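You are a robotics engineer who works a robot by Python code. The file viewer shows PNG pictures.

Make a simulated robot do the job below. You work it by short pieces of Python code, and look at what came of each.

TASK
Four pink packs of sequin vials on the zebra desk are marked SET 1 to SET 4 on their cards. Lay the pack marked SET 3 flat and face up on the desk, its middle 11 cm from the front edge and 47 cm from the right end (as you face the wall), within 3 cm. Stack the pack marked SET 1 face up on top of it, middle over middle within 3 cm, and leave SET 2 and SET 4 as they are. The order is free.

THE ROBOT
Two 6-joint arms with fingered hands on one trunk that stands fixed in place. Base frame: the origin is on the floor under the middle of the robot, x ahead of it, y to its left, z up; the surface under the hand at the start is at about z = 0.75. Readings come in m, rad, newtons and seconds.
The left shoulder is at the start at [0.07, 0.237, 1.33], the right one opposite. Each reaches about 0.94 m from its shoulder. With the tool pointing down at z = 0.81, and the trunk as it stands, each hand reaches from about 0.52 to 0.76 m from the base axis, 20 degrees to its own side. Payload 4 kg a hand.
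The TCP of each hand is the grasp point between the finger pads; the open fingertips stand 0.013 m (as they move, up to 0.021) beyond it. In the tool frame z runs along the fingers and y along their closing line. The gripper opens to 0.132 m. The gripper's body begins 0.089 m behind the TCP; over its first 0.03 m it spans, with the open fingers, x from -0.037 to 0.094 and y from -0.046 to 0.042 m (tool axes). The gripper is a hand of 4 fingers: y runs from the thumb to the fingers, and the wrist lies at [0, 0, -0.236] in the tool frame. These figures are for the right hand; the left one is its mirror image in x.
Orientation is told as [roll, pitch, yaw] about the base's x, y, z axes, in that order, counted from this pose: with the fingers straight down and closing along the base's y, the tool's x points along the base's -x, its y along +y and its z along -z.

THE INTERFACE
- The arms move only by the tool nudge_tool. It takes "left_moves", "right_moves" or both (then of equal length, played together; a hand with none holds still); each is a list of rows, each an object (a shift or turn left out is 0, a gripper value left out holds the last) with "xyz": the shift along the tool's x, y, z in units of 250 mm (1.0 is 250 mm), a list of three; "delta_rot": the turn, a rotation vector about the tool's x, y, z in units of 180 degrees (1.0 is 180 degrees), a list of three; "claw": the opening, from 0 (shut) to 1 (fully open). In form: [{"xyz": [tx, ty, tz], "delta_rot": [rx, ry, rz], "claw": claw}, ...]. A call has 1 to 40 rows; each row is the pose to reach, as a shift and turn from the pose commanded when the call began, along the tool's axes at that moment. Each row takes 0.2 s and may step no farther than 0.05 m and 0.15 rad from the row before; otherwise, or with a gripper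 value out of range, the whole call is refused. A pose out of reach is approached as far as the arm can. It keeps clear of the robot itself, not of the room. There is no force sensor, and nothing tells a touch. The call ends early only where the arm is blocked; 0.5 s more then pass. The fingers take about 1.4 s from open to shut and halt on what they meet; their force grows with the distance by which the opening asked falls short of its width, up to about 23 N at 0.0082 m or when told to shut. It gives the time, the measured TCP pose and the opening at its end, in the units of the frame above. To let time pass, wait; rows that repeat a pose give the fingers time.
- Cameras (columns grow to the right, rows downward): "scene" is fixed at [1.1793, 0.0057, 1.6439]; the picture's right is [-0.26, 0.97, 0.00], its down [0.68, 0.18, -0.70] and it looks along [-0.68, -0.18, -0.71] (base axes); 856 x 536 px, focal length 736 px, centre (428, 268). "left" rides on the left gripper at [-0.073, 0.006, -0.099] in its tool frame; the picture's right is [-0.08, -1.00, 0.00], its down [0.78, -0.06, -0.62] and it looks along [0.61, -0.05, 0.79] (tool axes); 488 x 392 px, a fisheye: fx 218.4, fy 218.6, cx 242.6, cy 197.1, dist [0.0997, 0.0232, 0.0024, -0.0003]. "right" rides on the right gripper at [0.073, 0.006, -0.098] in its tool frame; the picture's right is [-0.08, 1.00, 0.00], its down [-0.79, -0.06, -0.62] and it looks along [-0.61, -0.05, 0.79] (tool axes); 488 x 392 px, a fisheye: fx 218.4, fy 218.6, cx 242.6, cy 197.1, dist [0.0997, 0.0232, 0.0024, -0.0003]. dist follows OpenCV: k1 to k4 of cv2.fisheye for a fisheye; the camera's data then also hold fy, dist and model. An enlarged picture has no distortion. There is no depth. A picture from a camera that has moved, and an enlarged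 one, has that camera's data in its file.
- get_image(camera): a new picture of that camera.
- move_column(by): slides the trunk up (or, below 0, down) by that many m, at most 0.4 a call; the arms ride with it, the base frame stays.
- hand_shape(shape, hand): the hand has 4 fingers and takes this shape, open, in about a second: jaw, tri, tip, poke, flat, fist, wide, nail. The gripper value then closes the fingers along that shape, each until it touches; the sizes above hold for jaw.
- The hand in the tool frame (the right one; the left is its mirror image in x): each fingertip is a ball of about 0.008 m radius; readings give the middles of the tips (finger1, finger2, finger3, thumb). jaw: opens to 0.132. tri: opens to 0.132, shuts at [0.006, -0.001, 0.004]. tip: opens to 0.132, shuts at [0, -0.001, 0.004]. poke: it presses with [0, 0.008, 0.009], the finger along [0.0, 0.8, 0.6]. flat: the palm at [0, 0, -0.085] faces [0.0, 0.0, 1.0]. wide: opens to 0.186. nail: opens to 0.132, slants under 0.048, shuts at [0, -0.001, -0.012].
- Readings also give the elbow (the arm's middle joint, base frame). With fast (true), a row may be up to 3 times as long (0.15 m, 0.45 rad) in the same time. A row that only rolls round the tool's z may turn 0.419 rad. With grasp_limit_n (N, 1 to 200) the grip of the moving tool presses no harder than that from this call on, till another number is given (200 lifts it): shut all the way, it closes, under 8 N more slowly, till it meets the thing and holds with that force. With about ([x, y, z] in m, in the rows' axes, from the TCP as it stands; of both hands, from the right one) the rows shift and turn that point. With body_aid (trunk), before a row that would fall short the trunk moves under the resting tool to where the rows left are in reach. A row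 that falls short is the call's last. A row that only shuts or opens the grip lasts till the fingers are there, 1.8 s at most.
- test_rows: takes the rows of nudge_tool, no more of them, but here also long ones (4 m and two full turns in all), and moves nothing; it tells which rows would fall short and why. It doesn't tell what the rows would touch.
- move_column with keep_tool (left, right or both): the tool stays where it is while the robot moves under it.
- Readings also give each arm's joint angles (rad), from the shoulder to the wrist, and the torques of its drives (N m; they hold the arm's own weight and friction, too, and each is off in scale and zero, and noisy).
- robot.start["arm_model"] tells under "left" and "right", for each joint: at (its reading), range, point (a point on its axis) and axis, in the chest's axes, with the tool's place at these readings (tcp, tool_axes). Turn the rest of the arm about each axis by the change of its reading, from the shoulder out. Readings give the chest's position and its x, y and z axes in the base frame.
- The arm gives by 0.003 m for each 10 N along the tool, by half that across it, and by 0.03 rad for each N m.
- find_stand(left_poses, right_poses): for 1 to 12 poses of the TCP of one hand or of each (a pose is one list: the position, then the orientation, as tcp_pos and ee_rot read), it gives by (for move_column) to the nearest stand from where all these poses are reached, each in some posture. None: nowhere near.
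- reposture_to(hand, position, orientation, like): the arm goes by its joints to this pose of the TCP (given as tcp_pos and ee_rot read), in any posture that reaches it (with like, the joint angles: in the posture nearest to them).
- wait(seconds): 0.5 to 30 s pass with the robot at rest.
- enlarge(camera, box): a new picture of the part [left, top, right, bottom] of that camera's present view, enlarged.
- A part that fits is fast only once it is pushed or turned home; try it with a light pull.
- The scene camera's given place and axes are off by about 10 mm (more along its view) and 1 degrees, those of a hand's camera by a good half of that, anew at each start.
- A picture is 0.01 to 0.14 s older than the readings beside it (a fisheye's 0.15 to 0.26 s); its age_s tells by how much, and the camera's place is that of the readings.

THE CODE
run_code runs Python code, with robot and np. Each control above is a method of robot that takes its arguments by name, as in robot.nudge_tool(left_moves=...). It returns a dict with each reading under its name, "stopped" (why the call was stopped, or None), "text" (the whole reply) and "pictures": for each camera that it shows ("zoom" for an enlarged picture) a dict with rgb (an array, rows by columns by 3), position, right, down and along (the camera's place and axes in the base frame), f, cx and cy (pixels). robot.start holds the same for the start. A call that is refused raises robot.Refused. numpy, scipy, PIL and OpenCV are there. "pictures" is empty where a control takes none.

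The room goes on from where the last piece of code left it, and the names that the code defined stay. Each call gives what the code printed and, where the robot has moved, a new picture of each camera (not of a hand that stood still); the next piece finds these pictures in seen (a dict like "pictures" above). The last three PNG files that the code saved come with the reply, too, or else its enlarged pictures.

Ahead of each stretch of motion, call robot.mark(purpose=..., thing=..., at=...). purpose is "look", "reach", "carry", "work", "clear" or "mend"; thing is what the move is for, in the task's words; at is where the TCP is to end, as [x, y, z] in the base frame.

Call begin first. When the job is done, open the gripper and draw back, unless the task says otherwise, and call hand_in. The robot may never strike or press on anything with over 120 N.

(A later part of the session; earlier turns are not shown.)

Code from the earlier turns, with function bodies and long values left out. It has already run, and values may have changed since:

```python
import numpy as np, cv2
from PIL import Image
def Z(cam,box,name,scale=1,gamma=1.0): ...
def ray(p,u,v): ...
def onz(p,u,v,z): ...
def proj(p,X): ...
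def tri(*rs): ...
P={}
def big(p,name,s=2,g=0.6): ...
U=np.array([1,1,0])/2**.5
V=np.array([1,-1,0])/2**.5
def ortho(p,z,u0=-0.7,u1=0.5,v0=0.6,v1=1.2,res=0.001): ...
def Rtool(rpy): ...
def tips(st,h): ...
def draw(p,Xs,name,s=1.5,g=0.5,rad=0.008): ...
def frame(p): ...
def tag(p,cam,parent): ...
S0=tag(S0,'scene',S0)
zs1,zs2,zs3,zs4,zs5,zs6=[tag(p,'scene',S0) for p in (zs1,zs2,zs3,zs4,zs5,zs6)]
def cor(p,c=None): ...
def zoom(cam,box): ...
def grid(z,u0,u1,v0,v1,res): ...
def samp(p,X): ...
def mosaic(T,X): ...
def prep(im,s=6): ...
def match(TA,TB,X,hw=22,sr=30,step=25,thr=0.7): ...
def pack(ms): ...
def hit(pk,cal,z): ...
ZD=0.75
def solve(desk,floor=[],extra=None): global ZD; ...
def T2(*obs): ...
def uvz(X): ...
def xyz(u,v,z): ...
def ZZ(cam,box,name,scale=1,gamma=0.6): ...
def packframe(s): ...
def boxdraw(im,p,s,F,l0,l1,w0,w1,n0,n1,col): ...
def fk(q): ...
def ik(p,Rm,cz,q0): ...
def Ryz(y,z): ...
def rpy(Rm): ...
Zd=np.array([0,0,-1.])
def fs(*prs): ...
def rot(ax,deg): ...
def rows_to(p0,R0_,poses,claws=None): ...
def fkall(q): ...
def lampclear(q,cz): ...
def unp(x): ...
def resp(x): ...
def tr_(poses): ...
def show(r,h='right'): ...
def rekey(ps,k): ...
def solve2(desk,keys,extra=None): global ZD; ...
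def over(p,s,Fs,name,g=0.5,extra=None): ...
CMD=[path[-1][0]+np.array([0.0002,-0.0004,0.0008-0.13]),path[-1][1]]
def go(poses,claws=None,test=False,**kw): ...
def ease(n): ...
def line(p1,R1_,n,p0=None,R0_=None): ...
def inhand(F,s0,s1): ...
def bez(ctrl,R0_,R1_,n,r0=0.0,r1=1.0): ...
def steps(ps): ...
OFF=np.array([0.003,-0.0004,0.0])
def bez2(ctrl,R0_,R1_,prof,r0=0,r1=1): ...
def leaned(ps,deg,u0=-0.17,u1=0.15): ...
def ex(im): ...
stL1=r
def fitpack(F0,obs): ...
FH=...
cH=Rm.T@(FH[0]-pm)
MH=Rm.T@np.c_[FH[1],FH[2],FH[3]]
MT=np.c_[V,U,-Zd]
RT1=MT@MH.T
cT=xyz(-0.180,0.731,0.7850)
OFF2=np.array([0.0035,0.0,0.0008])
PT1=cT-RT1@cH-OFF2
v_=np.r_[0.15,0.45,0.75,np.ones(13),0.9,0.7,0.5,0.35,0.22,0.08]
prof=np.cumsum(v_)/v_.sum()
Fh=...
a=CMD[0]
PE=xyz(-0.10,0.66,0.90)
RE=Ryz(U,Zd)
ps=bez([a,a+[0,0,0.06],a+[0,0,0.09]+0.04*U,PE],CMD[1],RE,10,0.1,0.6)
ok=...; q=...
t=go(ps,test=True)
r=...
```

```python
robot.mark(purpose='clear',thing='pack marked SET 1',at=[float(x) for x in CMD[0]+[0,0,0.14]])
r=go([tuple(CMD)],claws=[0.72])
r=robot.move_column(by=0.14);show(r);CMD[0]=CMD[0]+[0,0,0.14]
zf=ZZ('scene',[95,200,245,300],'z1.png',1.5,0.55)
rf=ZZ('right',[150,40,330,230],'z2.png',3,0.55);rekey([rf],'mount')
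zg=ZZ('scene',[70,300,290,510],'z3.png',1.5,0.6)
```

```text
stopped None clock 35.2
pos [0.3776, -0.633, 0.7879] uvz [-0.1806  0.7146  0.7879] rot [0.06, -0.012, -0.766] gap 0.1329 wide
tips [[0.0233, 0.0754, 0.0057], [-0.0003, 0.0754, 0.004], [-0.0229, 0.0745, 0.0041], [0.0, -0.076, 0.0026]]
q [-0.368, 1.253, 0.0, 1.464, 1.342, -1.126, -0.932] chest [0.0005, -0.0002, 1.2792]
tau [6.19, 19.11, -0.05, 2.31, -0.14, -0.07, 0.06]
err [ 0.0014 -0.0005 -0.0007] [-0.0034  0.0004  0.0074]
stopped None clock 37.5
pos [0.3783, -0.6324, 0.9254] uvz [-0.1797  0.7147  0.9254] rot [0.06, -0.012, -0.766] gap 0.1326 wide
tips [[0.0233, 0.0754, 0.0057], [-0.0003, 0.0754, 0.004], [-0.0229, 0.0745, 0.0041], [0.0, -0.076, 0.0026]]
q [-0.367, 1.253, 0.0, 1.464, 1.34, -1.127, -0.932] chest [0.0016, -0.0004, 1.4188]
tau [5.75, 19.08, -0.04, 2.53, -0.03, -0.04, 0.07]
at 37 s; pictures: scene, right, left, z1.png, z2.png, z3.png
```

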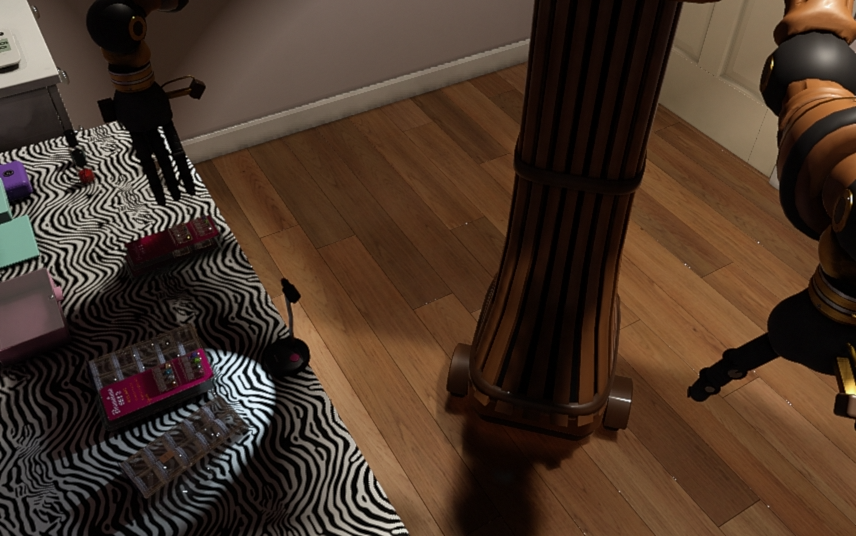

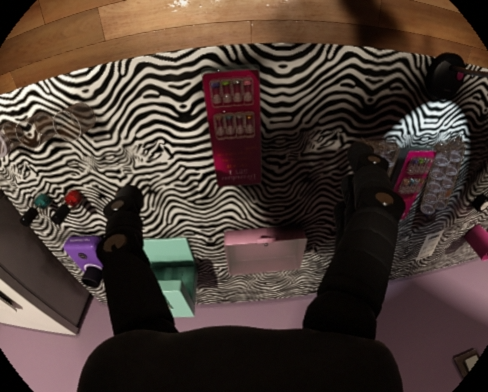

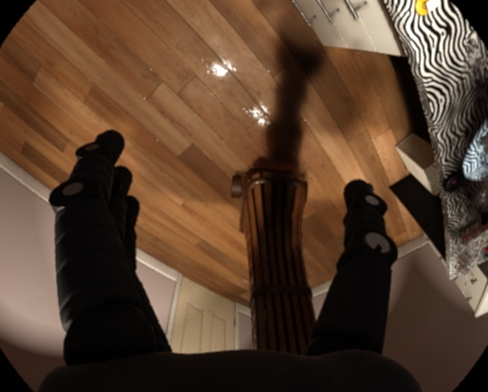

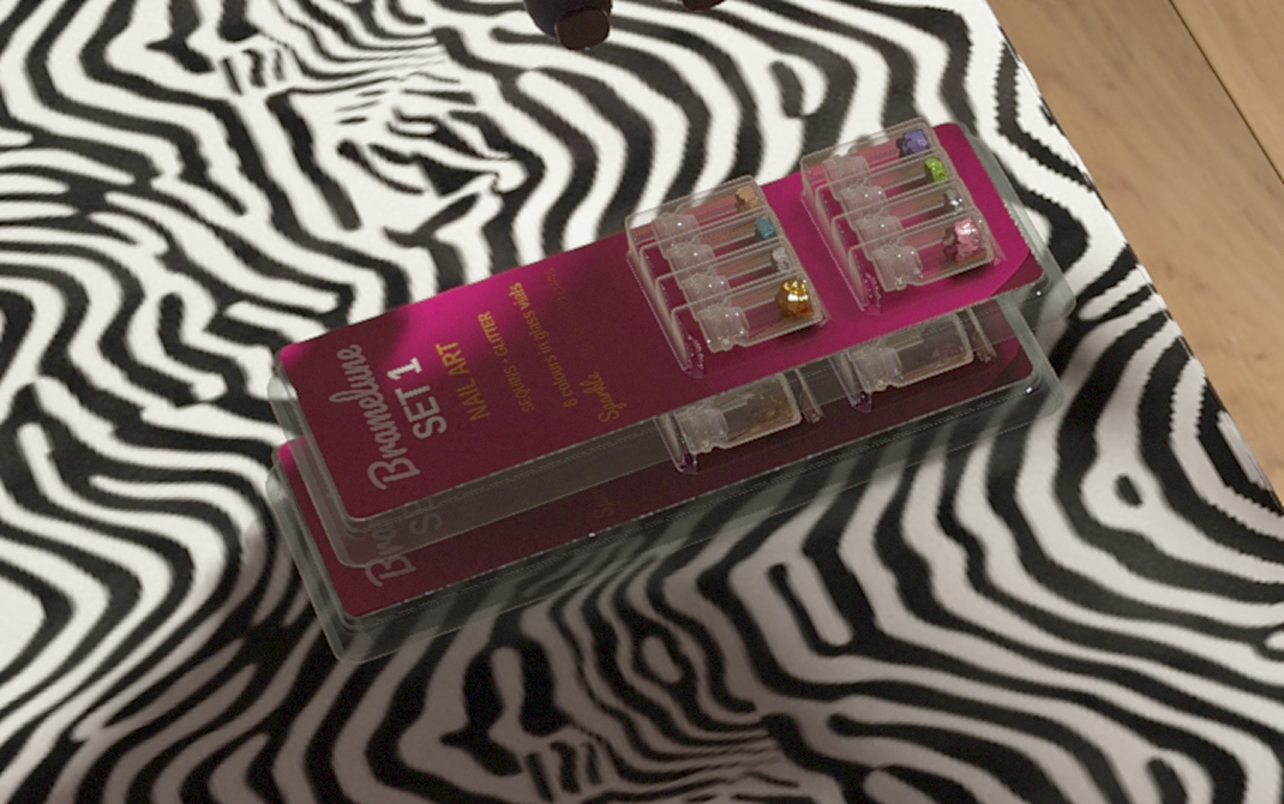

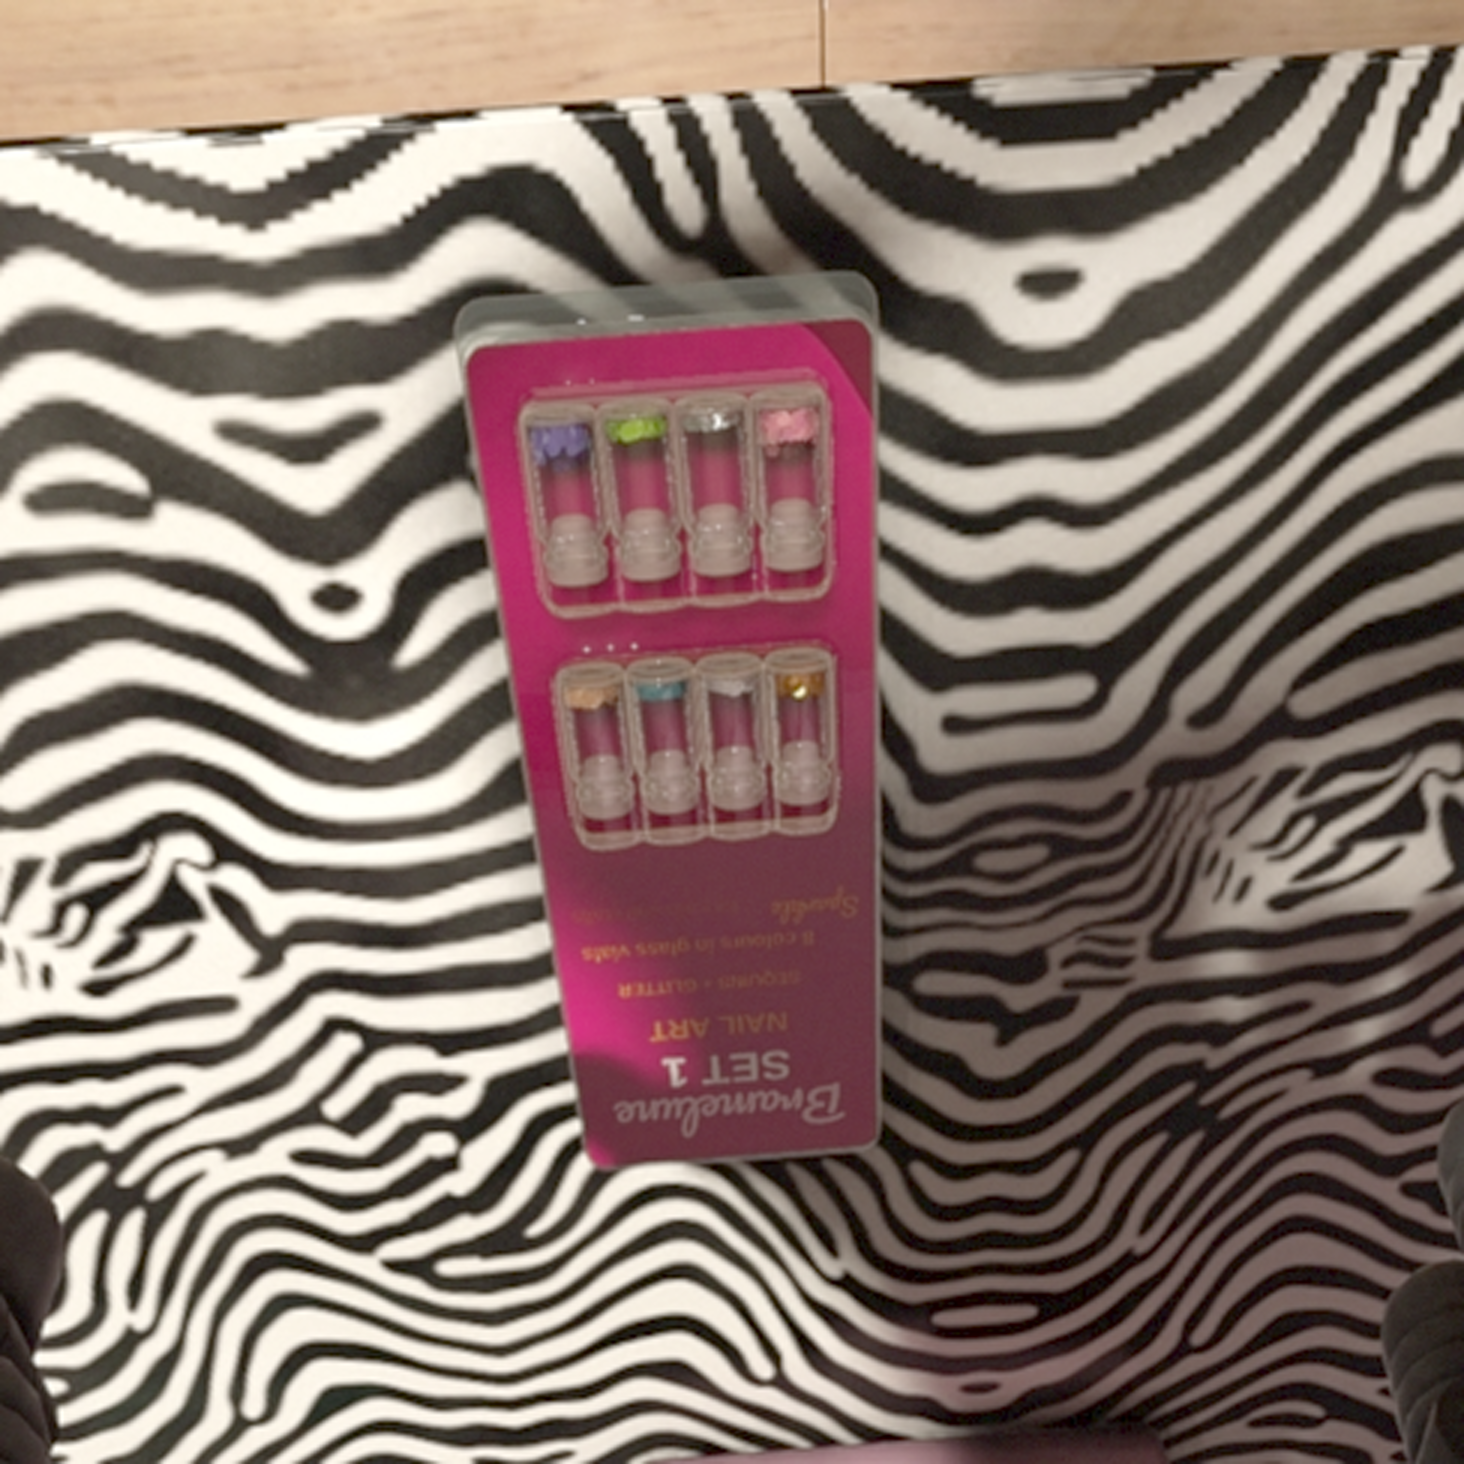

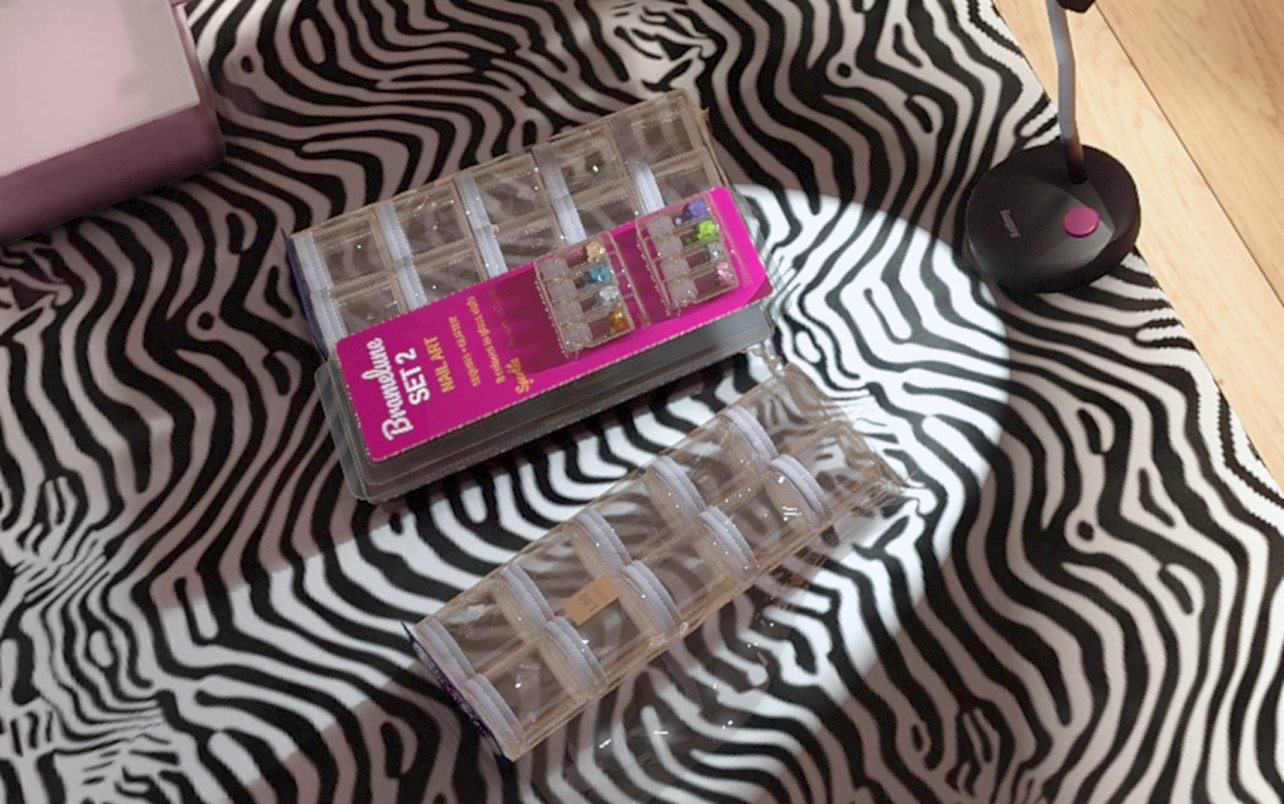

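```python
F1f=fitpack(Fh,[(rf,466,349,3,-1,-1),(rf,872,317,3,-1,1),(rf,589,1170,3,1,-1),(rf,878,1147,3,1,1),(zf,275,350,1.5,1,-1),(zf,355,525,1.5,1,1),(zf,955,120,1.5,-1,-1),(zf,1047,277,1.5,-1,1)])
print('SET1',uvz(F1f[0]),'tilt',np.degrees(np.arccos(F1f[3][2])))
a_,b_,c_=[onz(cor(zf),u/1.5,v/1.5,ZD+0.0115) for u,v in [(275,447),(349,619),(1036,370)]]
c3=(a_+c_)/2;print('SET3',uvz(c3),np.linalg.norm(a_-b_),np.linalg.norm(b_-c_))
cn=uvz(onz(cor(zs4),787/1.5,106/1.5,ZD));print('from right end',c3@U-cn[0],'from front',c3@V-0.629,'offset',np.linalg.norm((F1f[0]-c3)[:2]))
for k,(u,v) in {'2_topL':(334,339),'2_topR':(372,463),'2_botL':(725,184)}.items():
    print(k,(onz(cor(zg),u/1.5,v/1.5,0.784)-P[k])[:2])
Sn=robot.get_image(camera='scene')['pictures']['scene']
Image.fromarray(cv2.resize((255*(np.hstack([S0['rgb'][80:,:340],Sn['rgb'][80:,:340]])/255.)**0.6).astype(np.uint8),None,fx=2,fy=2,interpolation=cv2.INTER_CUBIC)).save('z1.png')
```

```text
shift [ 0.0017 -0.001   0.0007  0.0011  0.0052 -0.0009] rms 0.5606738279071732 mm
SET1 [-0.1799  0.7315  0.7854] tilt 0.3177863621129906
SET3 [-0.1806  0.7379  0.7605] 0.05979449117188671 0.14814282273153032
from right end 0.470452097828463 from front 0.1089218842601335 offset 0.006431386258753958
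2_topL [ 0.0014 -0.0012]
2_topR [0.001  0.0004]
2_botL [-0.001  -0.0034]
at 37 s; pictures: z1.png
```

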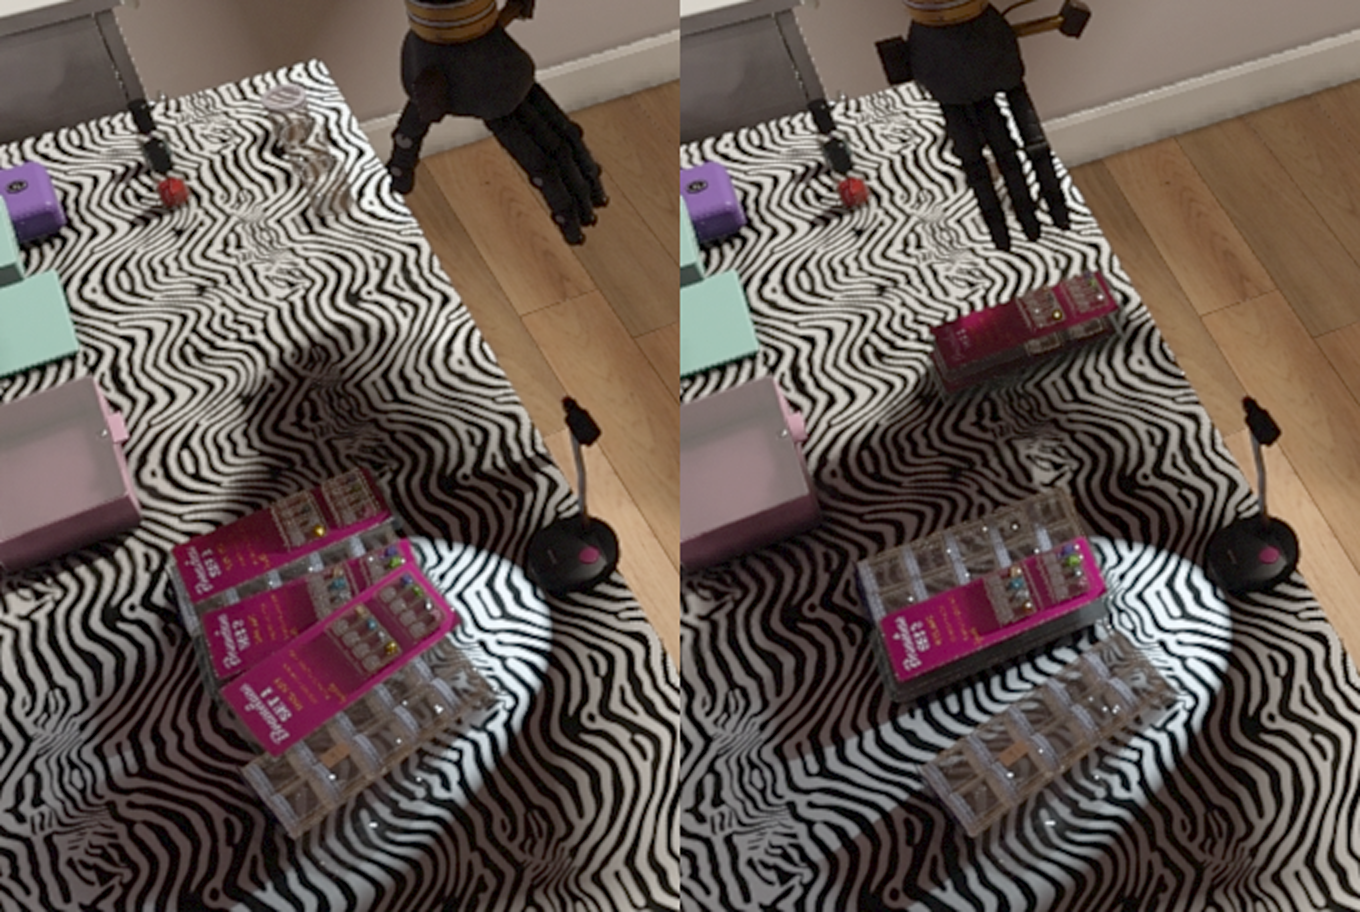

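Request:
hand_in()

```text
Handed in.
```

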